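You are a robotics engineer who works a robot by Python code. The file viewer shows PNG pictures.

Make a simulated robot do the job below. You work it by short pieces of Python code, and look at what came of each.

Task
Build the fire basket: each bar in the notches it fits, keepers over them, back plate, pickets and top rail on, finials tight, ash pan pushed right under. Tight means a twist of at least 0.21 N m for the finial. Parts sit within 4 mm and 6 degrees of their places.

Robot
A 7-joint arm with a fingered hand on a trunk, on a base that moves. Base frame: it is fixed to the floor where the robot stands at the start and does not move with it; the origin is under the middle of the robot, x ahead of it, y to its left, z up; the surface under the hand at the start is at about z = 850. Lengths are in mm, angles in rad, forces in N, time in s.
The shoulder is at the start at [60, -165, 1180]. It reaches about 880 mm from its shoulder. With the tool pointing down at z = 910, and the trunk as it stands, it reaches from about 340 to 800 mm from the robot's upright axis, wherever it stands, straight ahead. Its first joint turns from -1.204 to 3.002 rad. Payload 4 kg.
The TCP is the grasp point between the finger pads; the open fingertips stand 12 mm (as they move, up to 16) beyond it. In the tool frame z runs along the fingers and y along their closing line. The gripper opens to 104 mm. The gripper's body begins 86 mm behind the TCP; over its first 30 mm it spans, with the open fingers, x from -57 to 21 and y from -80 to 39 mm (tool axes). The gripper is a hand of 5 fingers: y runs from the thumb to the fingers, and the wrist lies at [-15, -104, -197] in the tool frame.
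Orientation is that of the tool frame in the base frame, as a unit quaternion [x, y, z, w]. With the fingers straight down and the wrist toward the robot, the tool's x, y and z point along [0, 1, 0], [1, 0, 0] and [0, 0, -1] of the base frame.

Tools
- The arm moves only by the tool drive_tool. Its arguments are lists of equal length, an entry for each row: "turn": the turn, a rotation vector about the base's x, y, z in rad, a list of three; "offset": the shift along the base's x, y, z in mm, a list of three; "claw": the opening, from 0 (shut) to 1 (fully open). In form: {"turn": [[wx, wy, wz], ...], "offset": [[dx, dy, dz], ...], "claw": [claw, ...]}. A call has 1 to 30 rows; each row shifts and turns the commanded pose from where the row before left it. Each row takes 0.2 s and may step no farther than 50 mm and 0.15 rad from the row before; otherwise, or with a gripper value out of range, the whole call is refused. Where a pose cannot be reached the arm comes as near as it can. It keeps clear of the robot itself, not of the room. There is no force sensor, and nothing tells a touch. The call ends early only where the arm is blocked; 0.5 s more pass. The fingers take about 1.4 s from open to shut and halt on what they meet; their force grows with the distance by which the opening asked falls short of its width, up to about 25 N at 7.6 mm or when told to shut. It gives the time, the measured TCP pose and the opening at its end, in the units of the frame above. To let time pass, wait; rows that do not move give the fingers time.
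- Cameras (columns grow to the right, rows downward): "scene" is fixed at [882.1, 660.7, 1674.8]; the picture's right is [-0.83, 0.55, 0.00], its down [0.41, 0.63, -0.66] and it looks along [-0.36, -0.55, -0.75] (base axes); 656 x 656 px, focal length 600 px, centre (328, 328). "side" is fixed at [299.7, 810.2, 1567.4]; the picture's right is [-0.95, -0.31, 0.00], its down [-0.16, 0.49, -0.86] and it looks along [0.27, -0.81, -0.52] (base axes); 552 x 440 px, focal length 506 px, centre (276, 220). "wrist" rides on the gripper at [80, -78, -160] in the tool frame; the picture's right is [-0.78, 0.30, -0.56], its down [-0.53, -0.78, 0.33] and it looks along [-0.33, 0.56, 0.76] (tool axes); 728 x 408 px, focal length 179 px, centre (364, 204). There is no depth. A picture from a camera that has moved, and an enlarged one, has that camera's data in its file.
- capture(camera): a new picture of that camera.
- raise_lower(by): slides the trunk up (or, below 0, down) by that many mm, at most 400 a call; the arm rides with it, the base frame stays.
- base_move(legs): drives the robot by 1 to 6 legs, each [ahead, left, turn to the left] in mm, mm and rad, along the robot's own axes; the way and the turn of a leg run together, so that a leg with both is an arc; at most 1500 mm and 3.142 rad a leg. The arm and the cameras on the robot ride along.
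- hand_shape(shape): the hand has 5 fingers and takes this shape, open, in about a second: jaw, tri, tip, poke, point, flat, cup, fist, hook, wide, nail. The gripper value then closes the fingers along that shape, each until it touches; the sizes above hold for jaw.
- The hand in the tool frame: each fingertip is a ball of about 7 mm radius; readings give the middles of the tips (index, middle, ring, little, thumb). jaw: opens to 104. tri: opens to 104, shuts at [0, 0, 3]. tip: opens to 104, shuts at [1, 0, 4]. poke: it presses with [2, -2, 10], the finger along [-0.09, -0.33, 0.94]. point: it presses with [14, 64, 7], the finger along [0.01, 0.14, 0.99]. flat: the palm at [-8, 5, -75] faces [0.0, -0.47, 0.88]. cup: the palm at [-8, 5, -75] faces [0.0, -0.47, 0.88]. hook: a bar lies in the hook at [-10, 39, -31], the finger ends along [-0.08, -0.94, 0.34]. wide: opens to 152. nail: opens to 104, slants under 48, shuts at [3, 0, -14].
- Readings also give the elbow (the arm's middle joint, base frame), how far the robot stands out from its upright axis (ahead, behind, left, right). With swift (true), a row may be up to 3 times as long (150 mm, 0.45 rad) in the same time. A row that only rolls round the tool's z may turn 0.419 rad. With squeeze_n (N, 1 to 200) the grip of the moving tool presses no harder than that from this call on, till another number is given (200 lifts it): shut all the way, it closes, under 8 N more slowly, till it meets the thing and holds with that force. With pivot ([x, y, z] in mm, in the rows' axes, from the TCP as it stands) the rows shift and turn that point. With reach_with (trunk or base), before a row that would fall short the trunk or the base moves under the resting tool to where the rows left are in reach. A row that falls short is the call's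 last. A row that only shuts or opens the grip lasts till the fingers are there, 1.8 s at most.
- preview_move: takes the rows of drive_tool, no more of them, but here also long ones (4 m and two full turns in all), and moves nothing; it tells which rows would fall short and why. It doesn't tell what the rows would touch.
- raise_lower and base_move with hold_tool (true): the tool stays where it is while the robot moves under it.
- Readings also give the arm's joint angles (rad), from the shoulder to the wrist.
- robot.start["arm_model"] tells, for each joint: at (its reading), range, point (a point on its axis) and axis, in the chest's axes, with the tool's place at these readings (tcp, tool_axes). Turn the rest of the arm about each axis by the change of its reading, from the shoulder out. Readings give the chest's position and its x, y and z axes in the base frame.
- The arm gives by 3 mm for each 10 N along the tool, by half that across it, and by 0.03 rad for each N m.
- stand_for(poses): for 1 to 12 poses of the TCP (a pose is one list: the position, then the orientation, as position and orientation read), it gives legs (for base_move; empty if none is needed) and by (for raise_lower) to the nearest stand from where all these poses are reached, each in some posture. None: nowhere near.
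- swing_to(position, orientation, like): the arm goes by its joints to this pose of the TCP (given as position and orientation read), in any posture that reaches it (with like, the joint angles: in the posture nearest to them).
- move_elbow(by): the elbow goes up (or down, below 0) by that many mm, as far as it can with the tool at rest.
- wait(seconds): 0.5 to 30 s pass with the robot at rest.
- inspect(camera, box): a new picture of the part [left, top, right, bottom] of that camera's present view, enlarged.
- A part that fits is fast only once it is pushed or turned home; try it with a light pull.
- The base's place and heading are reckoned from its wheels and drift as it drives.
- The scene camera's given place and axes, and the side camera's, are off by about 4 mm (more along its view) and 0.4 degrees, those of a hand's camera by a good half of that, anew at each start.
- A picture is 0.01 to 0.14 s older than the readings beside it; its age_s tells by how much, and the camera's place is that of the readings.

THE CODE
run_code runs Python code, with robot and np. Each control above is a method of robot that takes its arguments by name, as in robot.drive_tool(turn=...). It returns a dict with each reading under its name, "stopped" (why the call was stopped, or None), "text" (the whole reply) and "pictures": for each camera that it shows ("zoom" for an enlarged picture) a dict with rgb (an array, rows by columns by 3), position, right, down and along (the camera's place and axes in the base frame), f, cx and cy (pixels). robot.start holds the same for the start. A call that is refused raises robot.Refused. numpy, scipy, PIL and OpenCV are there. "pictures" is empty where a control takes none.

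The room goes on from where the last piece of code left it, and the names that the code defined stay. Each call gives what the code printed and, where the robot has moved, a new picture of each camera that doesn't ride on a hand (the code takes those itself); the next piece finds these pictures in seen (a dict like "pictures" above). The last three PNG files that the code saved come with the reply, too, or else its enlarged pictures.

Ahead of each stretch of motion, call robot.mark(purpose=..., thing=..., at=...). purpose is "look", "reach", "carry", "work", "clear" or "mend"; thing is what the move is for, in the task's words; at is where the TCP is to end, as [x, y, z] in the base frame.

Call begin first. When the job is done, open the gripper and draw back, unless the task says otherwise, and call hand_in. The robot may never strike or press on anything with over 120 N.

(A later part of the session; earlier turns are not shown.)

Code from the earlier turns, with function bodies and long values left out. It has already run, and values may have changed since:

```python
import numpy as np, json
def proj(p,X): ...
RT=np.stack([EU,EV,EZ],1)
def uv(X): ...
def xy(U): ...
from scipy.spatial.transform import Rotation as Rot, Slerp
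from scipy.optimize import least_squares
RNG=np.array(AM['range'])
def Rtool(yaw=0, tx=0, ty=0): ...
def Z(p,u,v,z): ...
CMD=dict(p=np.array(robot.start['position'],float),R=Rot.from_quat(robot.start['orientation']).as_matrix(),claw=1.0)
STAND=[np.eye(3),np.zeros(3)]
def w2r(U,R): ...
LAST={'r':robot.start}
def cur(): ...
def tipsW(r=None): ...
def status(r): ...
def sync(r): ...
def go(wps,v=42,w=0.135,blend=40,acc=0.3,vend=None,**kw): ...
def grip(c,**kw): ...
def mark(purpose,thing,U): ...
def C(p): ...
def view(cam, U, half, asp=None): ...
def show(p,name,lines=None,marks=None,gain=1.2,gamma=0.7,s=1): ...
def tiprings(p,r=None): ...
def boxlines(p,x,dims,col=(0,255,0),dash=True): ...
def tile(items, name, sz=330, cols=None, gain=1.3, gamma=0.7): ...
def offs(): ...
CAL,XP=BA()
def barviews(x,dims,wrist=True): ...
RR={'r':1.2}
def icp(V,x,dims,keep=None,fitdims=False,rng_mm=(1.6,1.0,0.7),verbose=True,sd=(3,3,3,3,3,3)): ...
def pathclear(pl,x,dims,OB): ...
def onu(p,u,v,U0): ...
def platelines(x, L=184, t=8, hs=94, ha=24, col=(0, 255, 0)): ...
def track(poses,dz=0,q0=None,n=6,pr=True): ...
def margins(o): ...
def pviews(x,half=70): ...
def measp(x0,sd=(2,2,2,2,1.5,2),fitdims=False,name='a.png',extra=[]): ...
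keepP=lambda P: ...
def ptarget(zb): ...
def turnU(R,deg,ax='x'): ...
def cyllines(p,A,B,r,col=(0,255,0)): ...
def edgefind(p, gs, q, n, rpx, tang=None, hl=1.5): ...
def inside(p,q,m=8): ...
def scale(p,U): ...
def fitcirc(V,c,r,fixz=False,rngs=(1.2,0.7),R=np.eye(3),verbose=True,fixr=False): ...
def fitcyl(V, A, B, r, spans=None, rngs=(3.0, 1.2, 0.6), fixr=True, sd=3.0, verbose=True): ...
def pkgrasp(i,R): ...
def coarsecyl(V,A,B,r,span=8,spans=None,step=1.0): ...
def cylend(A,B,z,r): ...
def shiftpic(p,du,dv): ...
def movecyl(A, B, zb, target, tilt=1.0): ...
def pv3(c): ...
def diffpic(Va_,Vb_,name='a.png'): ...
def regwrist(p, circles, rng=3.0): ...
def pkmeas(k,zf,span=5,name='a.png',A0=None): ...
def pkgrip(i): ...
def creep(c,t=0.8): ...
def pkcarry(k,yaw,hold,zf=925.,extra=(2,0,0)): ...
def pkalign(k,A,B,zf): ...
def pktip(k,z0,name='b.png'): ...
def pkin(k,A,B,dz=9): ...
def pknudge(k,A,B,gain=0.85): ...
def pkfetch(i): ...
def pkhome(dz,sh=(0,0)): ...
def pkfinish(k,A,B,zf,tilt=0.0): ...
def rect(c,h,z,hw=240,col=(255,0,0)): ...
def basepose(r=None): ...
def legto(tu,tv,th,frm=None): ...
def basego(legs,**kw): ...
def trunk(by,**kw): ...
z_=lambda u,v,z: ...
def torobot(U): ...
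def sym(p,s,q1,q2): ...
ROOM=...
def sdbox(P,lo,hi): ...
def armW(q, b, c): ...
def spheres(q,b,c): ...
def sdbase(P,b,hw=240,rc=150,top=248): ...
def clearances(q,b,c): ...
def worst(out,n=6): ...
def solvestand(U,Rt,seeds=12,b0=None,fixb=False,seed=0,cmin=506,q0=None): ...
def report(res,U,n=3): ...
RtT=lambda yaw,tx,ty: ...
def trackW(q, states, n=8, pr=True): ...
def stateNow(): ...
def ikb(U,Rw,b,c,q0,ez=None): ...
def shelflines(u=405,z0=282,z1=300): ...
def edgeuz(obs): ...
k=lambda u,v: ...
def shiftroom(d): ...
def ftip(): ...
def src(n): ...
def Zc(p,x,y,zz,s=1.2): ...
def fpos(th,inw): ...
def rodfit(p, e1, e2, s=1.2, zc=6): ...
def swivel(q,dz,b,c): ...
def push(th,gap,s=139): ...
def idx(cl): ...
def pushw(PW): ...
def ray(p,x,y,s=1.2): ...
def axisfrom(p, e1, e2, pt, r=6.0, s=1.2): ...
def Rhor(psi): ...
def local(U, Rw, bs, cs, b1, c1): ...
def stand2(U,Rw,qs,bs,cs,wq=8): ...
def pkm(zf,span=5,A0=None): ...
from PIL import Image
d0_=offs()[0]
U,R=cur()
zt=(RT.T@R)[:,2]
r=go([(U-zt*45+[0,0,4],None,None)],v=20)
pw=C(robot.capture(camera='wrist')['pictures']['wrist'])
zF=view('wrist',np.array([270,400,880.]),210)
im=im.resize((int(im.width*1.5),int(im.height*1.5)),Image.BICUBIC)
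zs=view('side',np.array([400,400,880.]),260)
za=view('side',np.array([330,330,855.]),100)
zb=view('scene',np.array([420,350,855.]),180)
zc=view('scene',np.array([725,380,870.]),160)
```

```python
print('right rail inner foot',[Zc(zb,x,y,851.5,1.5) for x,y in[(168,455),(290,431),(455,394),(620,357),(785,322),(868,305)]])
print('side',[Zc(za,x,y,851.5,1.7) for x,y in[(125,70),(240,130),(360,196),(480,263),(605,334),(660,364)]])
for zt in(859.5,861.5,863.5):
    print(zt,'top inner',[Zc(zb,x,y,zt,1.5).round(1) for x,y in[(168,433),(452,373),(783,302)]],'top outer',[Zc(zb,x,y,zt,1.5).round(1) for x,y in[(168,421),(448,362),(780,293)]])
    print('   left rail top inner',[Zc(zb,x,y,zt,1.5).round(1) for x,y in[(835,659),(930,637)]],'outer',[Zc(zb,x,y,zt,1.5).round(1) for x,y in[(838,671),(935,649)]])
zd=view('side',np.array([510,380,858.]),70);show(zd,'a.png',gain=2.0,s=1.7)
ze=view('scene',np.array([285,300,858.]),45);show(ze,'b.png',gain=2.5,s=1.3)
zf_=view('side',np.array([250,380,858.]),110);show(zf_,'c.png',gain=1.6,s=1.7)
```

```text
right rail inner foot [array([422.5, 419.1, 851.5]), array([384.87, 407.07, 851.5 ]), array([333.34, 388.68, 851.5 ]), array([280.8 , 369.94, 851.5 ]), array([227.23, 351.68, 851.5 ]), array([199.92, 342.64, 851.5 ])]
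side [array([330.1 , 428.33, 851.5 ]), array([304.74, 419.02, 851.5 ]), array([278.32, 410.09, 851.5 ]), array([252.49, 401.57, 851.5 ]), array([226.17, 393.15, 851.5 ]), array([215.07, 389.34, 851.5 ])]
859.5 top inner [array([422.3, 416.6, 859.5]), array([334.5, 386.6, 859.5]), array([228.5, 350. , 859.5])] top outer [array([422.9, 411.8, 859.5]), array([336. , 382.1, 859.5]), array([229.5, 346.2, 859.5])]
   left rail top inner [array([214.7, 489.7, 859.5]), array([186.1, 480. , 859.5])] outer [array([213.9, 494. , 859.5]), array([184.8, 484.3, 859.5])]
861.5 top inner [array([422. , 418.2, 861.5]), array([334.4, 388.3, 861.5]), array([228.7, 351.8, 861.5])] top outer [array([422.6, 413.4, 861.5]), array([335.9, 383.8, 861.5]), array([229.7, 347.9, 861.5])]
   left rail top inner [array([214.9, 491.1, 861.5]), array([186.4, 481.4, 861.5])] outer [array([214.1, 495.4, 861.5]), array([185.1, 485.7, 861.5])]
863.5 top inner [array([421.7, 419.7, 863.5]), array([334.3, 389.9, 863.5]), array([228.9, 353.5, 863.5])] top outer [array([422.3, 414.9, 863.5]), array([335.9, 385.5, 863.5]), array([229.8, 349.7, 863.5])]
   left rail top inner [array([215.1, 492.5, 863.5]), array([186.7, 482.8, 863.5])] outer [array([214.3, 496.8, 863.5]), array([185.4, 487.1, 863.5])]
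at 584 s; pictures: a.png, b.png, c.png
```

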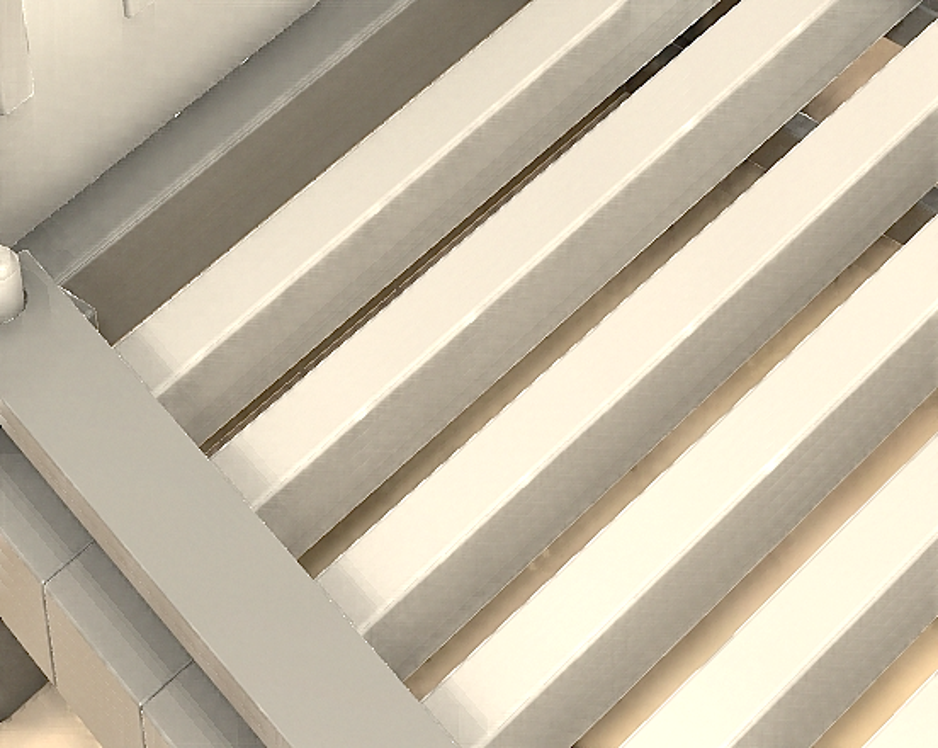

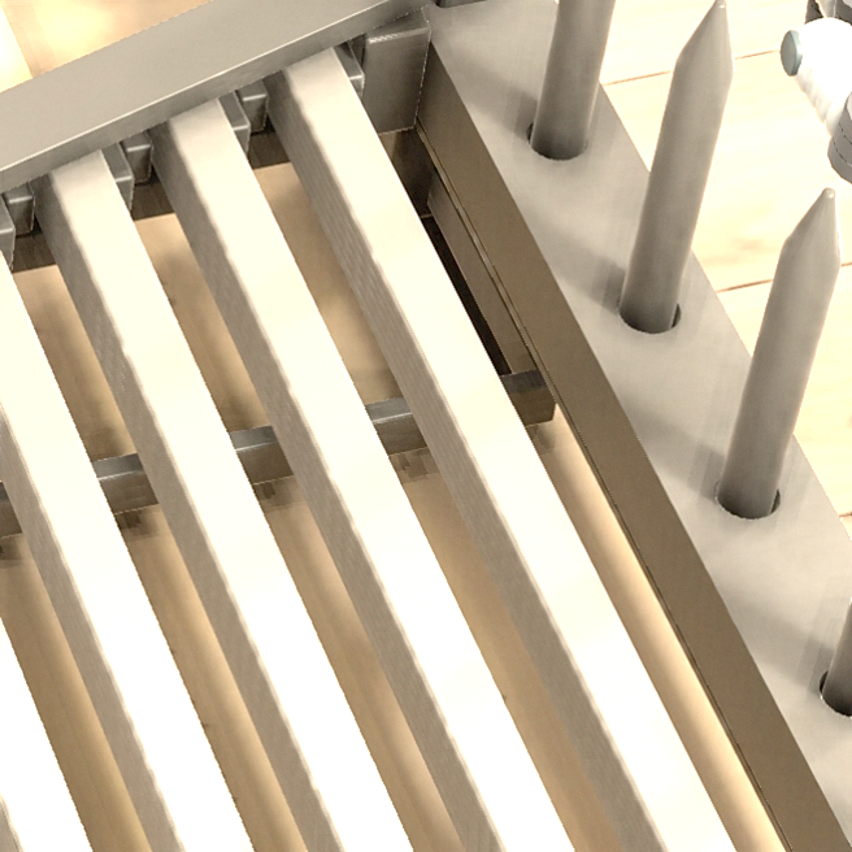

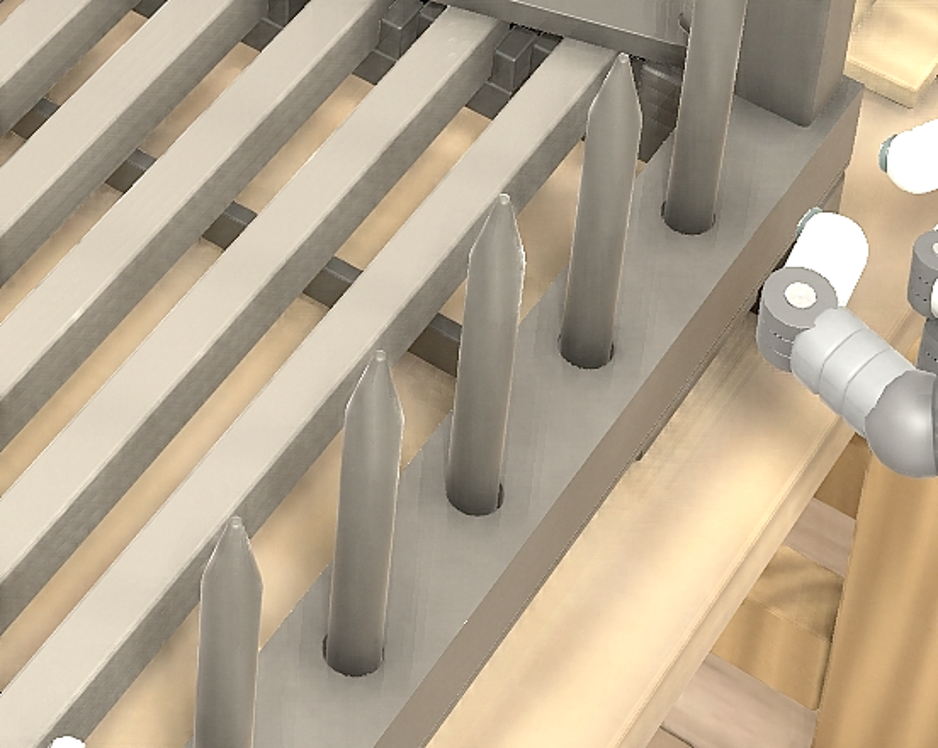

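```python
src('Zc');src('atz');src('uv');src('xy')
print(Zc(zb,492,492,855,1.5),Z(zb,328,328,855),proj(zb,xy(np.array([420,350,855.]))),zb['rgb'].shape,RT)
```

```text
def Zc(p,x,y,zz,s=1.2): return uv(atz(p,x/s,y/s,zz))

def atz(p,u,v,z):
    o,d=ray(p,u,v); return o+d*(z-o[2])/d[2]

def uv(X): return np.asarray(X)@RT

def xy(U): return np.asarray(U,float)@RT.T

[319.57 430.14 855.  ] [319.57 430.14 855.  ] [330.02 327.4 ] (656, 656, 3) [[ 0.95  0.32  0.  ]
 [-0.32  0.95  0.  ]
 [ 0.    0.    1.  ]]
at 584 s; pictures: none, as the robot has not moved
```

```python
def ray(p,u,v):
    d=np.array(p['along'])+np.array(p['right'])*(u-p['cx'])/p['f']+np.array(p['down'])*(v-p['cy'])/p['f']
    return np.array(p['position'],float),d/np.linalg.norm(d)
f1=lambda L:[tuple(np.round(a[:2],1).tolist()) for a in L]
print('right rail inner foot',f1([Zc(zb,x,y,851.5,1.5) for x,y in[(168,455),(290,431),(455,394),(620,357),(785,322),(868,305)]]))
print('zoom',f1([Zc(ze,x,y,851.5,1.3) for x,y in[(110,515),(265,482),(405,452),(552,419)]]))
print('side',f1([Zc(za,x,y,851.5,1.7) for x,y in[(125,70),(240,130),(360,196),(480,263),(605,334),(660,364)]]))
for zt in(859.5,861.5,863.5):
    print(zt,'top inner',f1([Zc(ze,x,y,zt,1.3) for x,y in[(120,475),(258,446),(392,417),(530,387)]]),'top outer',f1([Zc(ze,x,y,zt,1.3) for x,y in[(115,458),(252,429),(385,401),(525,372)]]))
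    print('   left rail top inner',f1([Zc(zb,x,y,zt,1.5) for x,y in[(835,659),(930,637)]]),'outer',f1([Zc(zb,x,y,zt,1.5) for x,y in[(838,671),(935,649)]]))
print('rail front end',Zc(zf_,641,459,851.5,1.7))
print('rear stop foot?',f1([Zc(zd,x,y,851.5,1.7) for x,y in[(215,452),(420,272),(625,97)]]))
print('link',f1([Zc(ze,x,y,861.5,1.3) for x,y in[(430,205),(512,372),(440,180),(538,368)]]))
for zt in(879.5,881.5,883.5): print(zt,'pan',f1([Zc(zc,x,y,zt,1.5) for x,y in[(207,308),(635,182),(826,779),(328,952)]]))
print('pan foot',f1([Zc(zc,x,y,851.5,1.5) for x,y in[(832,822),(600,902),(400,972)]]),'rim',f1([Zc(zc,x,y,881.5,1.5) for x,y in[(600,857),(400,927)]]))
print('handle',f1([Zc(zc,x,y,877,1.5) for x,y in[(370,154),(430,139),(455,232),(395,250)]]))
```

```text
right rail inner foot [(531.4, 300.5), (485.0, 301.4), (420.5, 300.7), (354.6, 299.9), (287.5, 300.0), (253.3, 300.3)]
zoom [(360.2, 301.1), (323.4, 301.1), (289.7, 301.1), (253.8, 300.7)]
side [(443.1, 301.1), (411.0, 300.2), (378.0, 300.1), (346.1, 300.3), (313.8, 300.8), (300.1, 300.7)]
859.5 top inner [(356.9, 296.7), (324.3, 296.8), (292.2, 296.7), (258.7, 296.5)] top outer [(356.4, 291.8), (323.9, 291.8), (292.0, 291.8), (258.1, 292.0)]
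   left rail top inner [(328.3, 451.8), (293.0, 452.0)] outer [(329.1, 456.6), (293.3, 457.0)]
861.5 top inner [(357.6, 298.2), (325.0, 298.3), (293.0, 298.2), (259.6, 298.0)] top outer [(357.1, 293.3), (324.7, 293.3), (292.8, 293.3), (259.0, 293.5)]
   left rail top inner [(329.1, 452.9), (293.8, 453.1)] outer [(329.9, 457.7), (294.1, 458.1)]
863.5 top inner [(358.2, 299.7), (325.8, 299.8), (293.8, 299.6), (260.5, 299.5)] top outer [(357.8, 294.8), (325.4, 294.8), (293.7, 294.8), (259.9, 295.0)]
   left rail top inner [(329.8, 454.0), (294.6, 454.2)] outer [(330.6, 458.8), (294.9, 459.2)]
rail front end [248.76 294.99 851.5 ]
rear stop foot? [(539.5, 416.6), (540.1, 361.0), (539.9, 301.7)]
link [(261.3, 239.8), (261.9, 292.7), (256.1, 233.0), (255.7, 293.2)]
879.5 pan [(810.4, 288.6), (663.6, 272.7), (637.6, 511.0), (784.5, 526.3)]
881.5 pan [(809.9, 290.2), (663.6, 274.3), (637.5, 512.0), (784.1, 527.2)]
883.5 pan [(809.5, 291.7), (663.5, 275.9), (637.5, 513.0), (783.7, 528.2)]
pan foot [(638.6, 511.4), (710.3, 518.4), (769.9, 524.5)] rim [(705.6, 518.9), (763.7, 525.1)]
handle [(752.9, 234.0), (731.8, 232.6), (726.9, 276.3), (747.5, 278.7)]
at 584 s; pictures: none, as the robot has not moved
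```

```python
ROOM0={k:(np.array(v[0],float)+[-3,29,0],np.array(v[1],float)+[-3,29,0]) if k!='floor' else v for k,v in ROOM.items()};ROOM.update(ROOM0)
SR=np.array([253.38,221.57,1006.1]);SL=np.array([253.84,539.51,1006.1])
def ikpref(U,Rw,b,c,q0,wq=0.5):
    def g(q):
        P,Rq,pts=armW(q,b,c);jm=np.minimum(q-RNG[:,0],RNG[:,1]-q)
        return np.r_[P-U,Rot.from_matrix(Rq@Rw.T).as_rotvec()*300,(q-q0)*wq,np.maximum(0.3-jm,0)*4]
    s=least_squares(g,np.clip(q0,RNG[:,0]+.021,RNG[:,1]-.021),bounds=(RNG[:,0]+.02,RNG[:,1]-.02));return s.x,np.linalg.norm(s.fun[:6])
def sweep(U,b,c,yaw0,q0,step=15,lim=200,pr=False):
    q,e=ikpref(U,RtT(yaw0,0,0),b,c,q0);res={yaw0:q}
    for sg in(1,-1):
        qq=q.copy()
        for k in range(1,lim//step+1):
            y=yaw0+sg*step*k;q2,e=ikpref(U,RtT(y,0,0),b,c,qq);jm=np.minimum(q2-RNG[:,0],RNG[:,1]-q2).min()
            if e>0.5 or jm<0.1 or np.abs(q2-qq).max()>0.7: break
            qq=q2;res[y]=q2
    ys=sorted(res)
    if pr:
        for y in ys[::2]: print(y,res[y].round(2),armW(res[y],b,c)[2][3].round(0))
    return ys[0],ys[-1],res
qn=np.array([0.73,0.21,-1.5,2.12,0.11,-1.84,1.42])
print(armW(qn,(13,55,30),1413)[0],armW(qn,(13,55,30),1413)[2][[1,3,5]])
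for b in [(13,55,30),(-30,-10,45),(-40,-40,50),(-40,-60,60),(-60,-20,30)]:
    c=1413
    o=clearances(qn,b,c)[0];print(b,'legs',round(o['base-legR']),'shoulder',armW(qn,b,c)[2][1].round(0))
    for nm,U in(('pick',[734,2,874]),('place',[253.6,380.5,1000])):
        q,e=ikpref(np.array(U,float),RtT(0,0,0),b,c,qn);print('  ',nm,q.round(2),'%.1f'%e,armW(q,b,c)[2][3].round(0))
    print('   SR',sweep(SR+[0,0,15],b,c,60,qn)[:2])
```

```text
[ 250.1   329.18 1045.19] [[ 145.26  -58.36 1413.14]
 [ 366.73   10.01 1163.65]
 [ 175.06  254.61 1242.28]]
(13, 55, 30) legs 29 shoulder [ 145.  -58. 1413.]
   pick [ 0.74  0.82 -1.22  1.03  0.53 -0.66  1.2 ] 0.0 [ 411. -179. 1237.]
   place [ 0.16 -0.26 -1.02  1.66 -0.67 -1.88  1.33] 0.0 [ 149.   62. 1095.]
   SR (-15, 255)
(-30, -10, 45) legs 34 shoulder [ 127.  -85. 1413.]
   pick [ 0.67  0.93 -1.16  0.9   0.63 -0.61  1.24] 0.0 [ 413. -170. 1248.]
   place [ 1.23  0.06 -1.84  1.55  0.78 -1.76  2.39] 0.0 [ 354.  139. 1294.]
   SR (0, 255)
(-40, -40, 50) legs 31 shoulder [ 123. -101. 1413.]
   pick [ 0.65  0.95 -1.13  0.85  0.66 -0.6   1.25] 0.0 [ 414. -169. 1250.]
   place [ 1.2   0.12 -1.77  1.48  0.74 -1.76  2.33] 0.0 [ 343.  126. 1286.]
   SR (0, 255)
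(-40, -60, 60) legs 38 shoulder [ 131.  -92. 1413.]
   pick [ 0.53  1.12 -1.18  0.92  0.71 -0.55  1.44] 0.0 [ 435. -164. 1276.]
   place [ 1.21  0.29 -1.75  1.52  0.78 -1.76  2.38] 0.0 [ 353.  137. 1293.]
   SR (0, 255)
(-60, -20, 30) legs 29 shoulder [  72. -133. 1413.]
   pick [ 0.97  0.32 -0.98  0.13  0.73 -0.46  0.58] 3.5 [ 357.  -73. 1237.]
   place [ 1.01 -0.17 -1.62  1.3   0.45 -1.77  2.01] 0.0 [ 277.   74. 1237.]
   SR (-15, 255)
at 584 s; pictures: none, as the robot has not moved
```

```python
s0=stateNow();U0,Rw0,b0,c0=s0;q0=np.array(LAST['r']['joint angles']);print(b0,LAST['r']['trunk travel left (down, up)'])
bA=np.array([-6,22,38.]);cA=1410
Uh=np.array([700,15,1090.])
qh,e=ikpref(Uh,RtT(0,0,0),bA,cA,np.array([0.8,0.7,-1.3,1.3,0.55,-1.0,1.3]));print(qh.round(2),e,armW(qh,bA,cA)[2][3])
ROOM['frame']=([238,205,851],[575,555,1036]);ROOM['slab']=(np.array([222.,-900,820]),np.array([872.,1300,905]))
for f in np.linspace(0,1,11):
    q=q0+(qh-q0)*f;o,P,Rq=clearances(q,b0,cA);print(P.round(0),armW(q,b0,cA)[2][3].round(0),worst(o,2))
print(legto(*bA))
for f in np.linspace(0,1,7):
    b=b0+(bA-b0)*f;o,P,Rq=clearances(qh,b,cA);print(b.round(0),P.round(0),worst(o,3))
```

```text
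[-617.26  187.03   64.62] [-650.0, 260.0]
[ 0.93  1.26 -1.15  1.65  0.76 -1.12  1.23] 0.0007965205620081828 [ 417.09 -259.92 1345.08]
[ 218.  276. 1218.] [-236.  435. 1368.] {'hand-frame': 158, 'wrist-frame': 200}
[ 259.  178. 1334.] [-207.  407. 1358.] {'wrist-frame': 225, 'hand-frame': 232}
[ 268.  123. 1472.] [-182.  378. 1350.] {'wrist-frame': 301, 'fore-frame': 315}
[ 250.  126. 1613.] [-162.  348. 1344.] {'wrist-frame': 395, 'fore-frame': 404}
[ 212.  192. 1728.] [-146.  318. 1340.] {'elbow-frame': 432, 'fore-frame': 438}
[ 167.  309. 1787.] [-133.  287. 1337.] {'elbow-frame': 420, 'upper-frame': 428}
[ 124.  453. 1768.] [-124.  257. 1335.] {'elbow-frame': 411, 'upper-frame': 419}
[  90.  580. 1663.] [-117.  225. 1334.] {'elbow-frame': 406, 'upper-frame': 414}
[  67.  647. 1486.] [-113.  193. 1335.] {'elbow-frame': 403, 'upper-frame': 411}
[  47.  622. 1277.] [-111.  159. 1338.] {'hand-frame': 324, 'elbow-frame': 406}
[  17.  497. 1090.] [-113.  125. 1345.] {'hand-frame': 202, 'hand-slab': 285}
[255.59755905238214, -585.5145379385723, -0.46453346048710303]
[-617.  187.   65.] [  17.  497. 1090.] {'hand-frame': 202, 'hand-slab': 285, 'wrist-frame': 335}
[-515.  160.   60.] [ 141.  420. 1090.] {'hand-frame': 117, 'hand-slab': 235, 'wrist-frame': 251}
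[-414.  132.   56.] [ 261.  341. 1090.] {'hand-frame': 97, 'wrist-frame': 199, 'cam-frame': 206}
[-312.  105.   51.] [ 377.  260. 1090.] {'hand-frame': 97, 'wrist-frame': 189, 'cam-frame': 192}
[-210.   77.   47.] [ 489.  179. 1090.] {'hand-frame': 102, 'cam-frame': 192, 'wrist-frame': 195}
[-108.   50.   42.] [ 597.   97. 1090.] {'base-legR': 125, 'hand-frame': 147, 'cam-frame': 194}
[-6. 22. 38.] [ 700.   15. 1090.] {'base-legR': 28, 'hand-wall': 133, 'body-slab': 213}
at 584 s; pictures: none, as the robot has not moved
```

```python
mark('reach','top rail',np.array([734,2,874.]))
r=trunk(256)
cN=r['chest position'][2];b0=basepose()
Uh=np.array([700,15,1090.])
Ul,Rl=local(Uh,RtT(0,0,0),bA,cA,b0,cA)
p_,R_=w2r(Ul,RT@Rl)
try:
    r=robot.swing_to(position=[float(a) for a in p_],orientation=[float(a) for a in Rot.from_matrix(R_).as_quat()],like=[0.93,0.9,-1.3,1.65,0.6,-1.15,1.3])
    LAST['r']=r;CMD['p']=p_;CMD['R']=R_;status(r);print(r['elbow'],r['chest position'])
except robot.Refused as e: print('refused',e)
```

```text
trunk moved 256.0 chest [-524.7, 365.8, 1412.9] stopped None
t 587.9 meas [ 226.04  278.88 1213.6 ] meas-cmd [1.61 0.4  0.41] rot(mrad) [-4.  3.  1.] gap 21.2 q [ 1.47  0.17  2.15  1.12 -0.72  0.82  0.73] stopped: None
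t 593.7 meas [  16.7   496.91 1090.  ] meas-cmd [-0.37 -0.15  0.  ] rot(mrad) [-3. -3.  2.] gap 21.2 q [ 0.94  1.28 -1.15  1.69  0.75 -1.13  1.25] stopped: None
[-71.6, 144.2, 1348.7] [-526.0, 363.8, 1409.1]
at 594 s; pictures: scene, side
```

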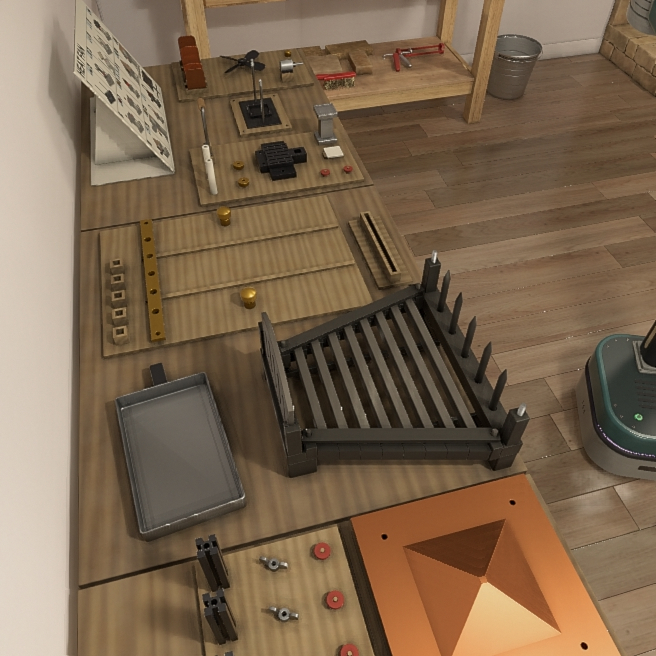

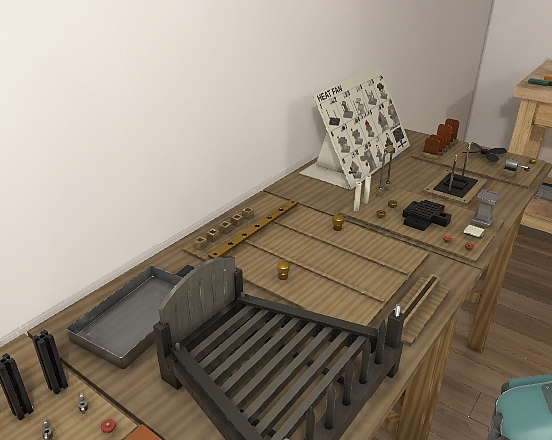

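```python
r=robot.hand_shape(shape='tri');LAST['r']=r;CMD['claw']=1.0
lg=legto(-24,38,38);print(lg)
r=basego([[lg[0]*0.99,lg[1]*0.99,lg[2]]])
r=robot.wait(seconds=0.5);sync(r);print(r['text'])
tw=tipsW();mid=(tw[0]+tw[4])/2
V=[view('scene',mid,90),view('side',mid,100)]
tile([(p,mid,85,tiprings(p)) for p in V],'a.png',sz=520)
pw=C(robot.capture(camera='wrist')['pictures']['wrist'])
print(XP.keys())
show(pw,'b.png',s=1.5,marks=[xy(XP[k]) for k in XP if np.shape(XP[k])==(3,)])
```

```text
[256.8445775384646, -561.2454554527964, -0.46453346048710303]
base [-20.26  35.91  38.09] stopped None
t 599.2 meas [ 683.45   30.08 1089.8 ] meas-cmd [-2.3   0.09 -0.2 ] rot(mrad) [-2.  1.  4.] gap 98.3 q [ 0.94  1.27 -1.15  1.7   0.75 -1.14  1.25] stopped: None
clock: 599.7
position: [650.0, -196.4, 1089.8]
orientation: [0.81, 0.586, -0.001, 0.0]
finger_gap: 98.3
shape: tri
fingertips: [[8.9, 59.0, 4.0], [-9.3, 58.3, 4.0], [-25.1, -6.9, -55.1], [-36.4, -8.3, -62.3], [0.1, -58.4, 1.6]]
joint angles: [0.935, 1.274, -1.148, 1.689, 0.75, -1.131, 1.244]
elbow: [293.5, -372.0, 1348.2]
trunk travel left (down, up): [-904.0, 6.0]
robot x, y, heading: [-15.2, 33.0, 0.341]
stands out: [615.0, 240.0, 240.0, 558.0]
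chest position: [-14.1, 28.1, 1410.7]
chest axes: [[0.9424, 0.3345, -0.002], [-0.3345, 0.9424, 0.004], [0.0032, -0.0031, 1.0]]
dict_keys(['BR', 'BL', 'FR', 'FL', 'SR', 'SL', 'h1', 'h2', 'h3', 'h4', 'h5', 'k2f', 'k2b', 'k1n', 'k1f', 'rn', 'rf', 'c4', 'c1', 'roof', 'red', 'r0', 'r1', 'r2', 'r3', 'r4', 'p0', 'p1', 'p2', 'p3', 'p4', 'b1_0', 'b1_1', 'b1_2', 'b1_3', 'b2_0', 'b2_1', 'b2_2', 'b2_3', 'b3_0', 'b3_1', 'b3_2', 'b3_3', 'b4_0', 'b4_1', 'b4_2', 'b4_3', 'b5_0', 'b5_1', 'b5_2', 'b5_3', 'b6_0', 'b6_1', 'b6_2', 'b6_3', 'b7_0', 'b7_1', 'b7_2', 'b7_3', 'l7r', 'l87', 'l76', 'lb1', 'lb2', 'lb3', 'r87', 'r8f', 'rb2'])
at 600 s; pictures: scene, side, a.png, b.png
```

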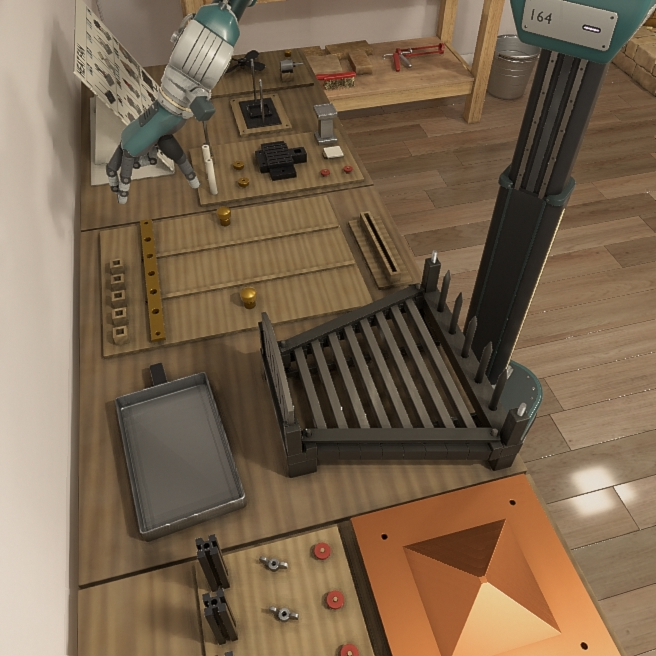

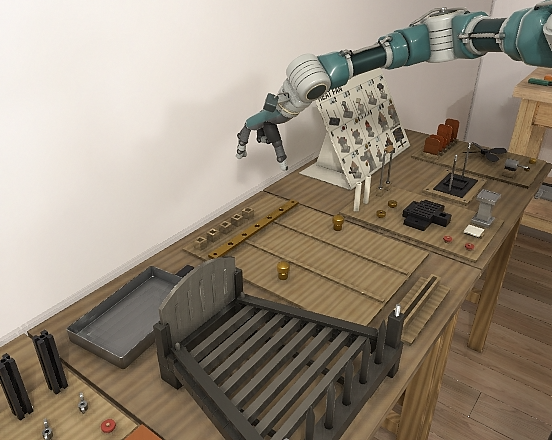

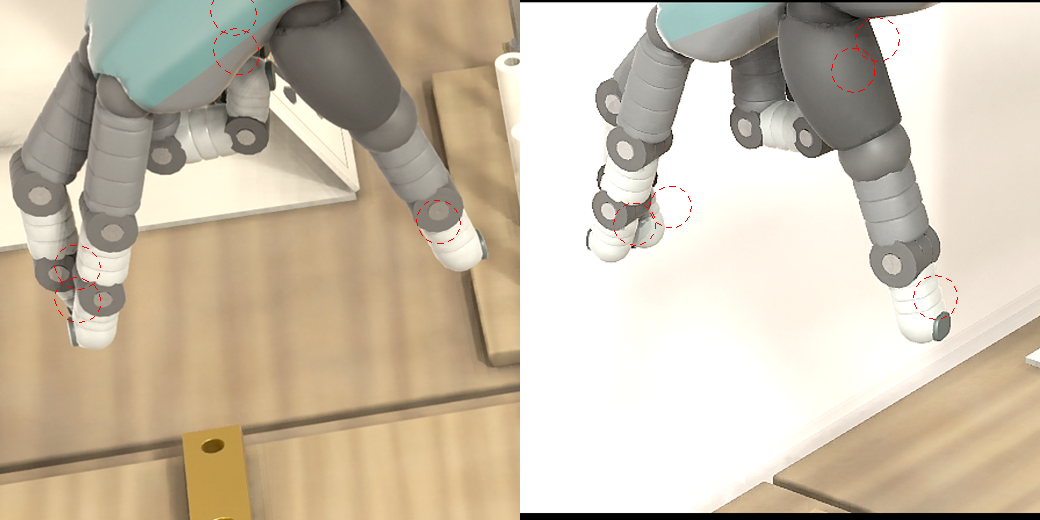

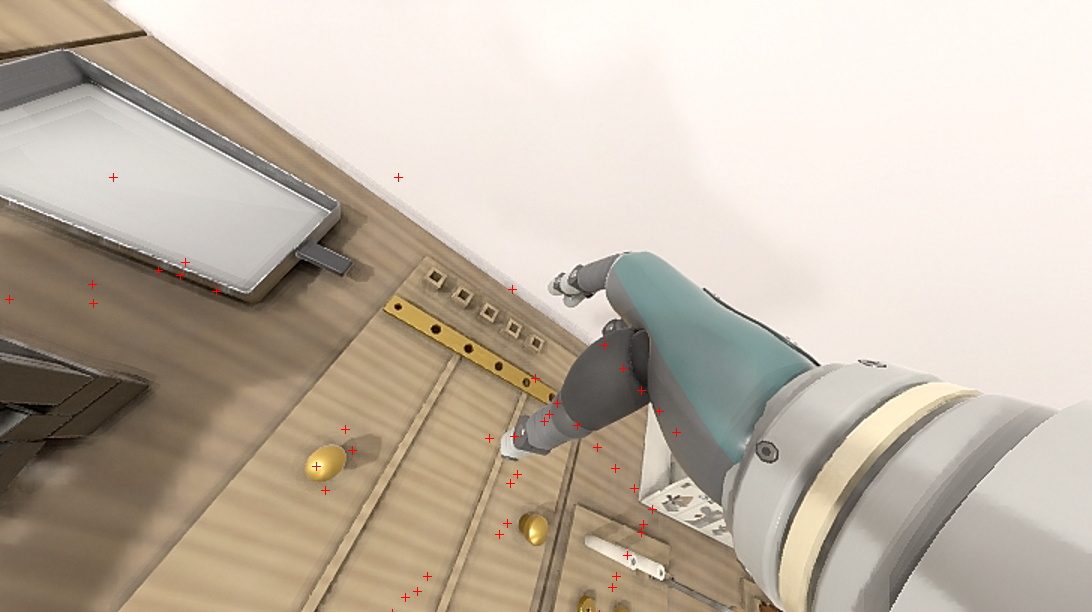

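```python
for k in ['rn','r0','r1','r2','r3','r4','rf','SR','SL']: print(k,uv(XP[k]))
zr=view('wrist',np.array([734,20,872.]),150)
show(zr,'a.png',s=1.5,marks=[XP[k] for k in ['rn','r0','r1','r2','r3','r4','rf']])
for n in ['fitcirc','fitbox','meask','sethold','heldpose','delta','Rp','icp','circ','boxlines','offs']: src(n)
```

```text
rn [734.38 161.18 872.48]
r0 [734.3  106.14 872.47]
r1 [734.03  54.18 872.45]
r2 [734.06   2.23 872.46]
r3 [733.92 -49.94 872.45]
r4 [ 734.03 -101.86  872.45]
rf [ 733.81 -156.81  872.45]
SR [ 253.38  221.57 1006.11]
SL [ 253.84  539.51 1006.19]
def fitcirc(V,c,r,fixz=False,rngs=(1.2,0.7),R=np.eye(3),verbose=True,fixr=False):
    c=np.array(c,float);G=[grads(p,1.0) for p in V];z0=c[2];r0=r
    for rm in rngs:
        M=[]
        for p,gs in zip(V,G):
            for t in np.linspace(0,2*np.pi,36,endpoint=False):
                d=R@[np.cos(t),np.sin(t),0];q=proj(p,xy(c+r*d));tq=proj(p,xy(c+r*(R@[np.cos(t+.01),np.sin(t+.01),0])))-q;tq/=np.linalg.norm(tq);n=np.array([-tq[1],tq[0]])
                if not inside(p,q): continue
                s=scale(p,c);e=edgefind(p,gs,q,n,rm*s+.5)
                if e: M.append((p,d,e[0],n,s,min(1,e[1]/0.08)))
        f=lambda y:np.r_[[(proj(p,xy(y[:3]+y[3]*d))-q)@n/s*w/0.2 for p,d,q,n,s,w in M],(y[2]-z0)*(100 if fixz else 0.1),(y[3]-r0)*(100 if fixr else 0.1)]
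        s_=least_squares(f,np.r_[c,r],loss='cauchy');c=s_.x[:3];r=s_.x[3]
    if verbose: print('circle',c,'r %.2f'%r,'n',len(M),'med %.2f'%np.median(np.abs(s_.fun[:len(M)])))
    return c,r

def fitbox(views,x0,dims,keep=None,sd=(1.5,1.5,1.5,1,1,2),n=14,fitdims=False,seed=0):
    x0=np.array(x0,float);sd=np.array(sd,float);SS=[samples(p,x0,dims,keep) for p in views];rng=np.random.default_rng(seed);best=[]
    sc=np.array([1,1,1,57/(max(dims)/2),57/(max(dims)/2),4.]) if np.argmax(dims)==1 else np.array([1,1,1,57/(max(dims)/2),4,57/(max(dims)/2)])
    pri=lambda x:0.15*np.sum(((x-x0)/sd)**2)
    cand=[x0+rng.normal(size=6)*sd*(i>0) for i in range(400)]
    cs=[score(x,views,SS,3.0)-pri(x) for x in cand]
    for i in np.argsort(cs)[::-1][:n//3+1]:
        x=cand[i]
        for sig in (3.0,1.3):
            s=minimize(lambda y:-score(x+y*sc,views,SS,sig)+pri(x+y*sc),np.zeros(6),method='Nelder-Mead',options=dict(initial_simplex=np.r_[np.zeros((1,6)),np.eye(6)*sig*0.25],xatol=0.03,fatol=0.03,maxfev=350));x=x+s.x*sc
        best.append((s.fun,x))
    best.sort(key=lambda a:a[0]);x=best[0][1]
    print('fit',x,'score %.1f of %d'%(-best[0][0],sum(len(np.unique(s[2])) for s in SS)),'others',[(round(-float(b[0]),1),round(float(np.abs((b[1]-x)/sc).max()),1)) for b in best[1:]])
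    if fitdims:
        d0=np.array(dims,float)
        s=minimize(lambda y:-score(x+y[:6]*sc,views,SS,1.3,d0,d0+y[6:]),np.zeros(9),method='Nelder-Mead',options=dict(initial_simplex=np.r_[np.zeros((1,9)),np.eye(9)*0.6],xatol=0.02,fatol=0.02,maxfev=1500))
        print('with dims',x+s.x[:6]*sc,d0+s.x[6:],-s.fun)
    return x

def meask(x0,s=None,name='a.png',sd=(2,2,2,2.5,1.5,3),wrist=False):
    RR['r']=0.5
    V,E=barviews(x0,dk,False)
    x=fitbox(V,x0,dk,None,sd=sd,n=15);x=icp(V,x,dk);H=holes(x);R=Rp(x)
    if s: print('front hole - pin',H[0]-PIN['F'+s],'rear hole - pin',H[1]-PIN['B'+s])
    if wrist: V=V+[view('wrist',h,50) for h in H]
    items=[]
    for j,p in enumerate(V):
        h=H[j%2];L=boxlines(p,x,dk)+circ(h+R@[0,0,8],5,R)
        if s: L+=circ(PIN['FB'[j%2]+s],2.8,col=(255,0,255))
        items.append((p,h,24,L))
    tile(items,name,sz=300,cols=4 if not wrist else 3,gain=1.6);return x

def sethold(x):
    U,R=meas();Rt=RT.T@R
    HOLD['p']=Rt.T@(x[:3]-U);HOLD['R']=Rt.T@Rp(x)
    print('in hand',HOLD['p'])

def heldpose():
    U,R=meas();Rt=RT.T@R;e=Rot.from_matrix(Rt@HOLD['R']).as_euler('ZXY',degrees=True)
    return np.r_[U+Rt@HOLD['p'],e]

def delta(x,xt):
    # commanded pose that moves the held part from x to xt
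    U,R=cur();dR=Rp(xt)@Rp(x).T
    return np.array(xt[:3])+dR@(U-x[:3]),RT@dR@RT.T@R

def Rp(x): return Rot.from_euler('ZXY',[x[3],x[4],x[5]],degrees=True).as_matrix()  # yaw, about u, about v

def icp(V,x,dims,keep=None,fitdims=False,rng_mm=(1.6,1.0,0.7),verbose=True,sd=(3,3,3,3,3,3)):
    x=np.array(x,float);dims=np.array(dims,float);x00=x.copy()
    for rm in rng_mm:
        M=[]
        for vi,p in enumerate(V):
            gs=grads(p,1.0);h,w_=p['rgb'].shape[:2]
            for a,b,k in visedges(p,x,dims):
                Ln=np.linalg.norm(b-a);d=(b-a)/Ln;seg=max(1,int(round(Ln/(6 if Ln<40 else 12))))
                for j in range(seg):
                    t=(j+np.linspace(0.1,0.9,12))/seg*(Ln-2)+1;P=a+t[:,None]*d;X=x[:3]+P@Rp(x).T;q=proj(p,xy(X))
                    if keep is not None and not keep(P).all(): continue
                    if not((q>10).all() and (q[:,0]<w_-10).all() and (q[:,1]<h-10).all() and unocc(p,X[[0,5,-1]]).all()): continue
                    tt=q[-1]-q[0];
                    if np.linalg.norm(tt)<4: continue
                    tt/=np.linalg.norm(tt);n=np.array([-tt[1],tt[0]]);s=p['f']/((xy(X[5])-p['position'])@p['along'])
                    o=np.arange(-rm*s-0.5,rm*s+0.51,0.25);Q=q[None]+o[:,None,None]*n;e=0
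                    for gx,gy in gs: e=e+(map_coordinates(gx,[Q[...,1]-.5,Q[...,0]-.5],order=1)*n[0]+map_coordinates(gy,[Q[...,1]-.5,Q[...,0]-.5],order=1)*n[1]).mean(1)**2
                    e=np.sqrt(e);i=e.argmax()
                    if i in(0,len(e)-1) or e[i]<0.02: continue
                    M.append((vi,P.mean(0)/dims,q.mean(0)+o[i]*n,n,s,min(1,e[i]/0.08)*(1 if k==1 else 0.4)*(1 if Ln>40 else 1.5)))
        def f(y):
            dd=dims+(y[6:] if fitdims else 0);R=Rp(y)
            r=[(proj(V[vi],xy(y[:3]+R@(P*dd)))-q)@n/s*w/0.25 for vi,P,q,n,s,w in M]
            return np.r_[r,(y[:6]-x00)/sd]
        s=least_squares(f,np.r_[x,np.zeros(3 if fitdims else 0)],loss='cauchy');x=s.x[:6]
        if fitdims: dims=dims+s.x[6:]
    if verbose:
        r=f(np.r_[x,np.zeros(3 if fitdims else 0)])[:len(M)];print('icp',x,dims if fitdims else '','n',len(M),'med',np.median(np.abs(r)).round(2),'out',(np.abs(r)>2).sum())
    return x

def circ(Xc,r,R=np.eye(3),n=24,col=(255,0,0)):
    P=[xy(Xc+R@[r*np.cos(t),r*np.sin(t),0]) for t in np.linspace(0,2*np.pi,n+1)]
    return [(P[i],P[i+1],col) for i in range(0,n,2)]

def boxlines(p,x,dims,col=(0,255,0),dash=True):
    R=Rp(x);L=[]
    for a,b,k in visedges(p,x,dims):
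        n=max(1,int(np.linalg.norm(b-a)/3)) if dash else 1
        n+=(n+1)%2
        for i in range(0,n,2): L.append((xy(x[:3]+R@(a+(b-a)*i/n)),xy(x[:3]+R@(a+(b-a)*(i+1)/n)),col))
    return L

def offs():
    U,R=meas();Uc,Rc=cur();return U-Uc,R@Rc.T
at 600 s; pictures: a.png
```

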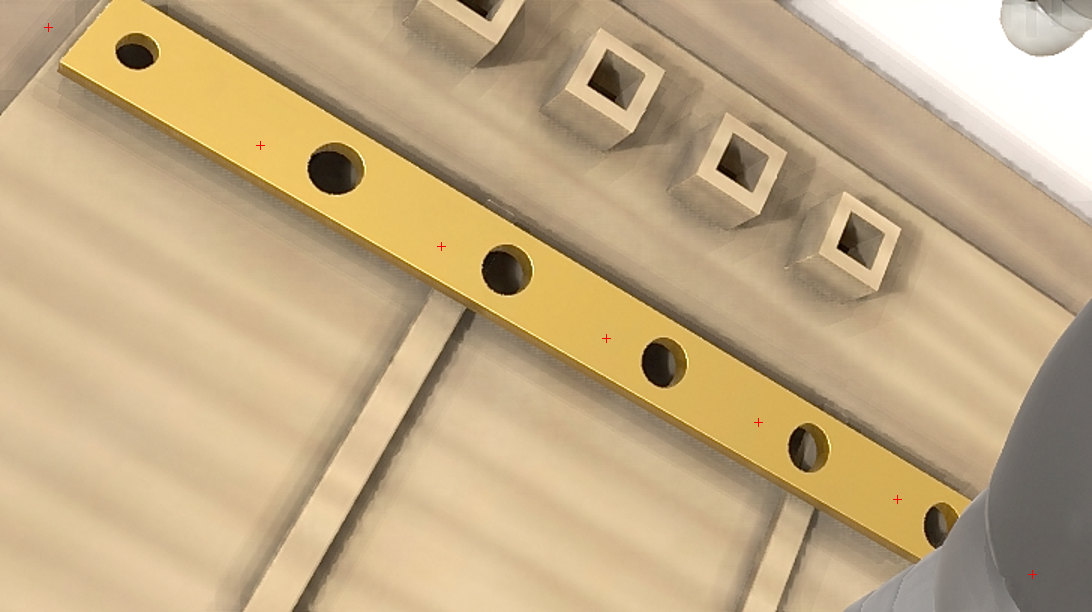

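```python
def restand(Pm,Pt,rot=True):
    # Pm: points as the robot's frame now gives them, Pt: their true places (table axes)
    Pm=np.array(Pm,float);Pt=np.array(Pt,float);a=Pm[:,:2]-Pm[:,:2].mean(0);b=Pt[:,:2]-Pt[:,:2].mean(0)
    th=np.arctan2((a[:,0]*b[:,1]-a[:,1]*b[:,0]).sum(),(a*b).sum()) if rot is True else float(rot or 0)
    D=Rot.from_euler('z',th).as_matrix();t=Pt.mean(0)-D@Pm.mean(0);t[2]=0
    print('turn %.2f deg'%np.degrees(th),'shift there',(Pt.mean(0)-Pm.mean(0)).round(1),'res',(Pm@D.T+t-Pt)[:,:2].round(1).tolist())
    STAND[1]=D@STAND[1]+xy(t);STAND[0]=D@STAND[0]
Pm=[];Pt=[]
for k,(x,y),rr in [('rn',(137,51),4.6),('r0',(336,168),6.5),('r1',(507,270),6.5),('r2',(664,362),6.5),('r3',(809,447),6.5)]:
    c_,r_=fitcirc([zr],Zc(zr,x,y,872.46,1.5),rr,fixz=True);Pm.append(c_);Pt.append(uv(XP[k]))
restand(Pm,Pt)
print(basepose(),cur()[0])
tw=tipsW();mid=(tw[0]+tw[4])/2
V=[view('scene',mid,90),view('side',mid,100)]
tile([(p,mid,85,tiprings(p)) for p in V],'a.png',sz=520)
pw=C(robot.capture(camera='wrist')['pictures']['wrist'])
show(pw,'b.png',s=1.5,marks=[XP[k] for k in ['rn','r0','r1','r2','r3','r4','rf']]+[xy([809.9,290.2,881.5]),xy([663.6,274.3,881.5]),xy([784.1,527.2,881.5]),xy([563.5,121.3,902]),xy([571.3,-129,902])])
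```

```text
circle [740.09 142.44 872.46] r 4.68 n 36 med 0.30
circle [738.69  87.56 872.46] r 6.91 n 36 med 0.32
circle [737.33  35.74 872.46] r 6.90 n 36 med 0.41
circle [735.95 -16.16 872.46] r 6.91 n 36 med 0.31
circle [734.62 -67.98 872.46] r 6.92 n 36 med 0.30
turn 1.37 deg shift there [-3.2 18.4  0. ] res [[-0.0, -0.3], [-0.0, -0.1], [0.1, -0.0], [-0.1, 0.0], [-0.0, 0.4]]
[-23.75  36.47  39.46] [ 679.81   47.43 1089.8 ]
at 600 s; pictures: a.png, b.png
```

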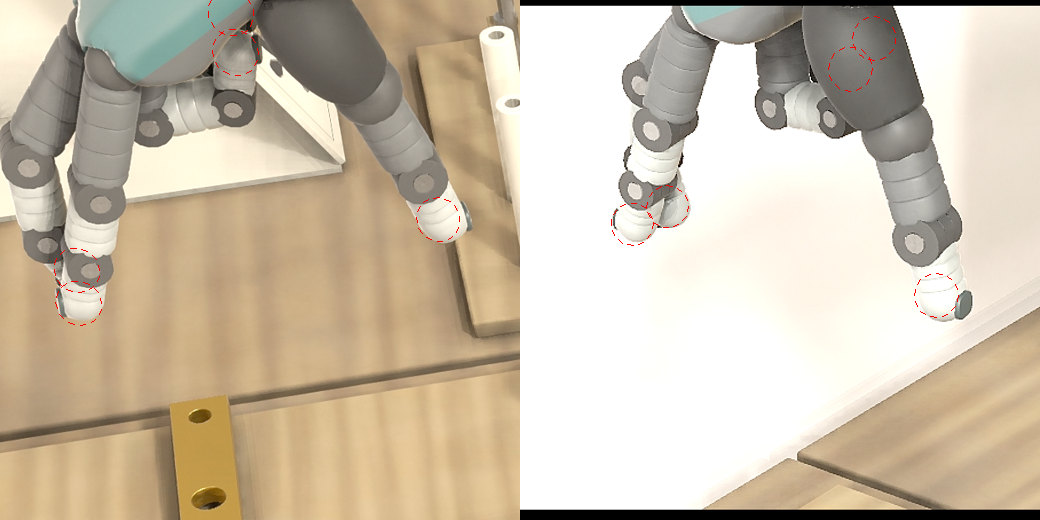

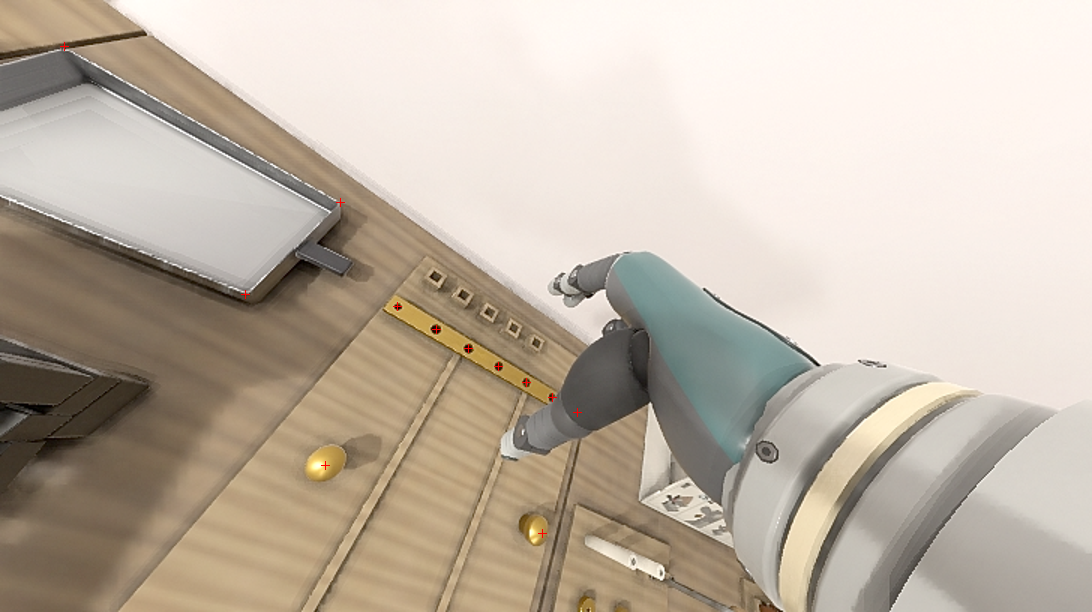

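```python
dr=np.array([24.,340,8]);xr=np.array([734.08,2.2,868.46,-0.1,0,0])
RR['r']=0.5
V,E=barviews(xr,dr,False)
xr2=icp(V,xr,dr,fitdims=True,rng_mm=(3,2,1.0,0.7))
tile([(p,e,30,boxlines(p,xr2,dr)) for p,e in zip(V,E)],'a.png',sz=300,cols=4)
s0=stateNow();U0,Rw0,b0,c0=s0;q0=np.array(LAST['r']['joint angles'])
Rg=RtT(-0.1,0,0);G=np.array([734.08,2.7,872.5])
out=trackW(q0,[s0,(G+[0,0,45],Rg,b0,c0),(G,Rg,b0,c0),(G+[0,0,60],Rg,b0,c0),(np.array([480,60,1010.]),Rg,b0,c0),(np.array([300,200,1075.]),Rg,b0,c0),(np.array([253.6,381,1050.]),Rg,b0,c0),(np.array([253.6,381,991.]),Rg,b0,c0)],n=5)
```

```text
icp [734.01   1.75 868.01  -0.1   -0.03  -0.89] [ 23.61 341.82   7.9 ] n 183 med 0.16 out 2
[734.   3. 918.] q [ 0.76  1.02 -1.23  1.08  0.68 -0.67  1.21] err 0.0 jm 0.94 |q6| 0.67 elbow [ 410. -182. 1275.] {'base-legR': 53, 'hand-slab': 56, 'hand-wall': 99, 'cam-frame': 120}
[734.   3. 872.] q [ 0.73  0.92 -1.24  0.91  0.66 -0.57  1.2 ] err 0.0 jm 0.88 |q6| 0.57 elbow [ 407. -157. 1250.] {'hand-slab': 11, 'base-legR': 53, 'hand-wall': 99, 'wrist-slab': 103}
[734.   3. 932.] q [ 0.77  1.05 -1.23  1.13  0.69 -0.7   1.2 ] err 0.0 jm 0.93 |q6| 0.60 elbow [ 410. -189. 1283.] {'hand-slab': 22, 'base-legR': 53, 'hand-wall': 99, 'cam-frame': 112}
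[ 480.   60. 1010.] q [ 0.61  1.28 -1.24  2.19  0.33 -1.36  1.84] err 0.0 jm 0.32 |q6| 0.83 elbow [ 384. -255. 1319.] {'base-legR': 53, 'hand-slab': 86, 'cam-frame': 105, 'hand-frame': 129}
[ 300.  200. 1075.] q [ 1.29  0.57 -1.87  2.37  0.71 -1.98  2.51] err 0.0 jm 0.03 |q6| 1.54 elbow [ 450.   -2. 1324.] {'base-legR': 53, 'hand-frame': 79, 'cam-frame': 128, 'wrist-frame': 161}
[ 254.  381. 1050.] q [ 1.26  0.07 -1.78  1.76  0.8  -1.91  2.4 ] err 0.0 jm 0.03 |q6| 1.91 elbow [ 378.  148. 1303.] {'base-legR': 53, 'hand-frame': 57, 'cam-frame': 164, 'wrist-frame': 167}
[254. 381. 991.] q [ 1.18  0.05 -1.86  1.66  0.71 -1.81  2.41] err 0.0 jm 0.12 |q6| 1.81 elbow [ 366.  147. 1276.] {'hand-frame': -2, 'base-legR': 53, 'cam-frame': 110, 'wrist-frame': 114}
at 600 s; pictures: a.png
```

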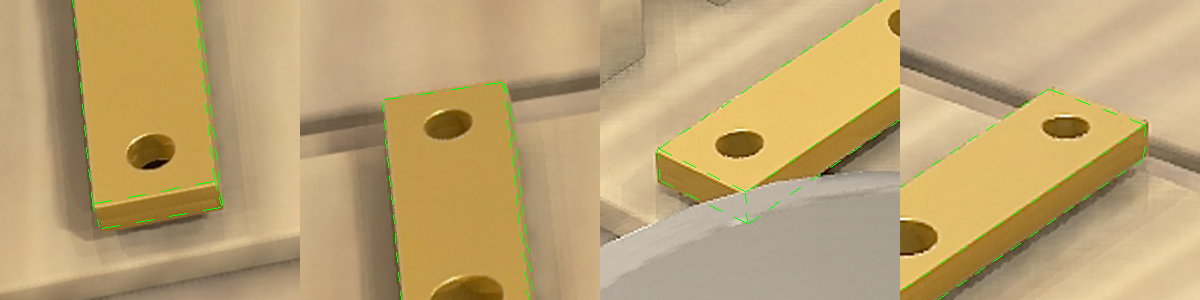

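```python
dr=np.array([23.7,341.9,8.0]);xr=np.array([734.05,2.0,868.3,-0.1,0,0])
G=np.array([734.05,2.5,872.0]);Rg=Rtool(-0.1,0,0)
mark('reach','top rail',G)
r=go([(G+[-3,2,60],Rg,0.42,40),(G+[0,0,12],Rg,0.40)],squeeze_n=200)
r=robot.wait(seconds=0.5);LAST['r']=r;status(r);tw=tipsW();print(r['fingertips']);print(tw[[0,1,4]])
zr=view('wrist',np.array([734,30,872.]),75)
Pm=[];Pt=[]
for k in['r0','r1']:
    c_,r_=fitcirc([zr],uv(XP[k]),6.9,fixz=True,rngs=(3,1.2,0.7));print(c_-uv(XP[k]))
show(zr,'b.png',s=1.2,lines=boxlines(zr,xr,dr)+tiprings(zr))
V=[view('scene',G,60),view('side',G,70)]
tile([(p,G+[0,0,10],50,tiprings(p)+boxlines(p,xr,dr)) for p in V],'a.png',sz=480)
```

```text
t 602.2 meas [735.79   1.56 883.2 ] meas-cmd [ 1.74 -0.94 -0.8 ] rot(mrad) [ 2. -1.  1.] gap 40.7 q [ 0.72  0.97 -1.23  1.01  0.63 -0.62  1.24] stopped: None
t 602.7 meas [735.82   1.47 883.3 ] meas-cmd [ 1.77 -1.03 -0.7 ] rot(mrad) [ 2. -1.  1.] gap 41.3 q [ 0.72  0.97 -1.23  1.01  0.63 -0.62  1.24] stopped: None
[[7.8, 26.9, 4.2], [-9.1, 28.6, 4.7], [-25.1, -6.9, -55.1], [-36.4, -8.3, -62.3], [-0.2, -29.0, 3.1]]
[[762.73   9.26 879.14]
 [764.43  -7.64 878.62]
 [706.83   1.29 880.17]]
circle [734.54 105.   872.47] r 6.55 n 9 med 0.09
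[ 0.24 -1.14 -0.  ]
circle [734.88  53.34 872.45] r 6.98 n 36 med 0.26
[ 0.85 -0.84  0.  ]
at 603 s; pictures: scene, side, b.png, a.png
```

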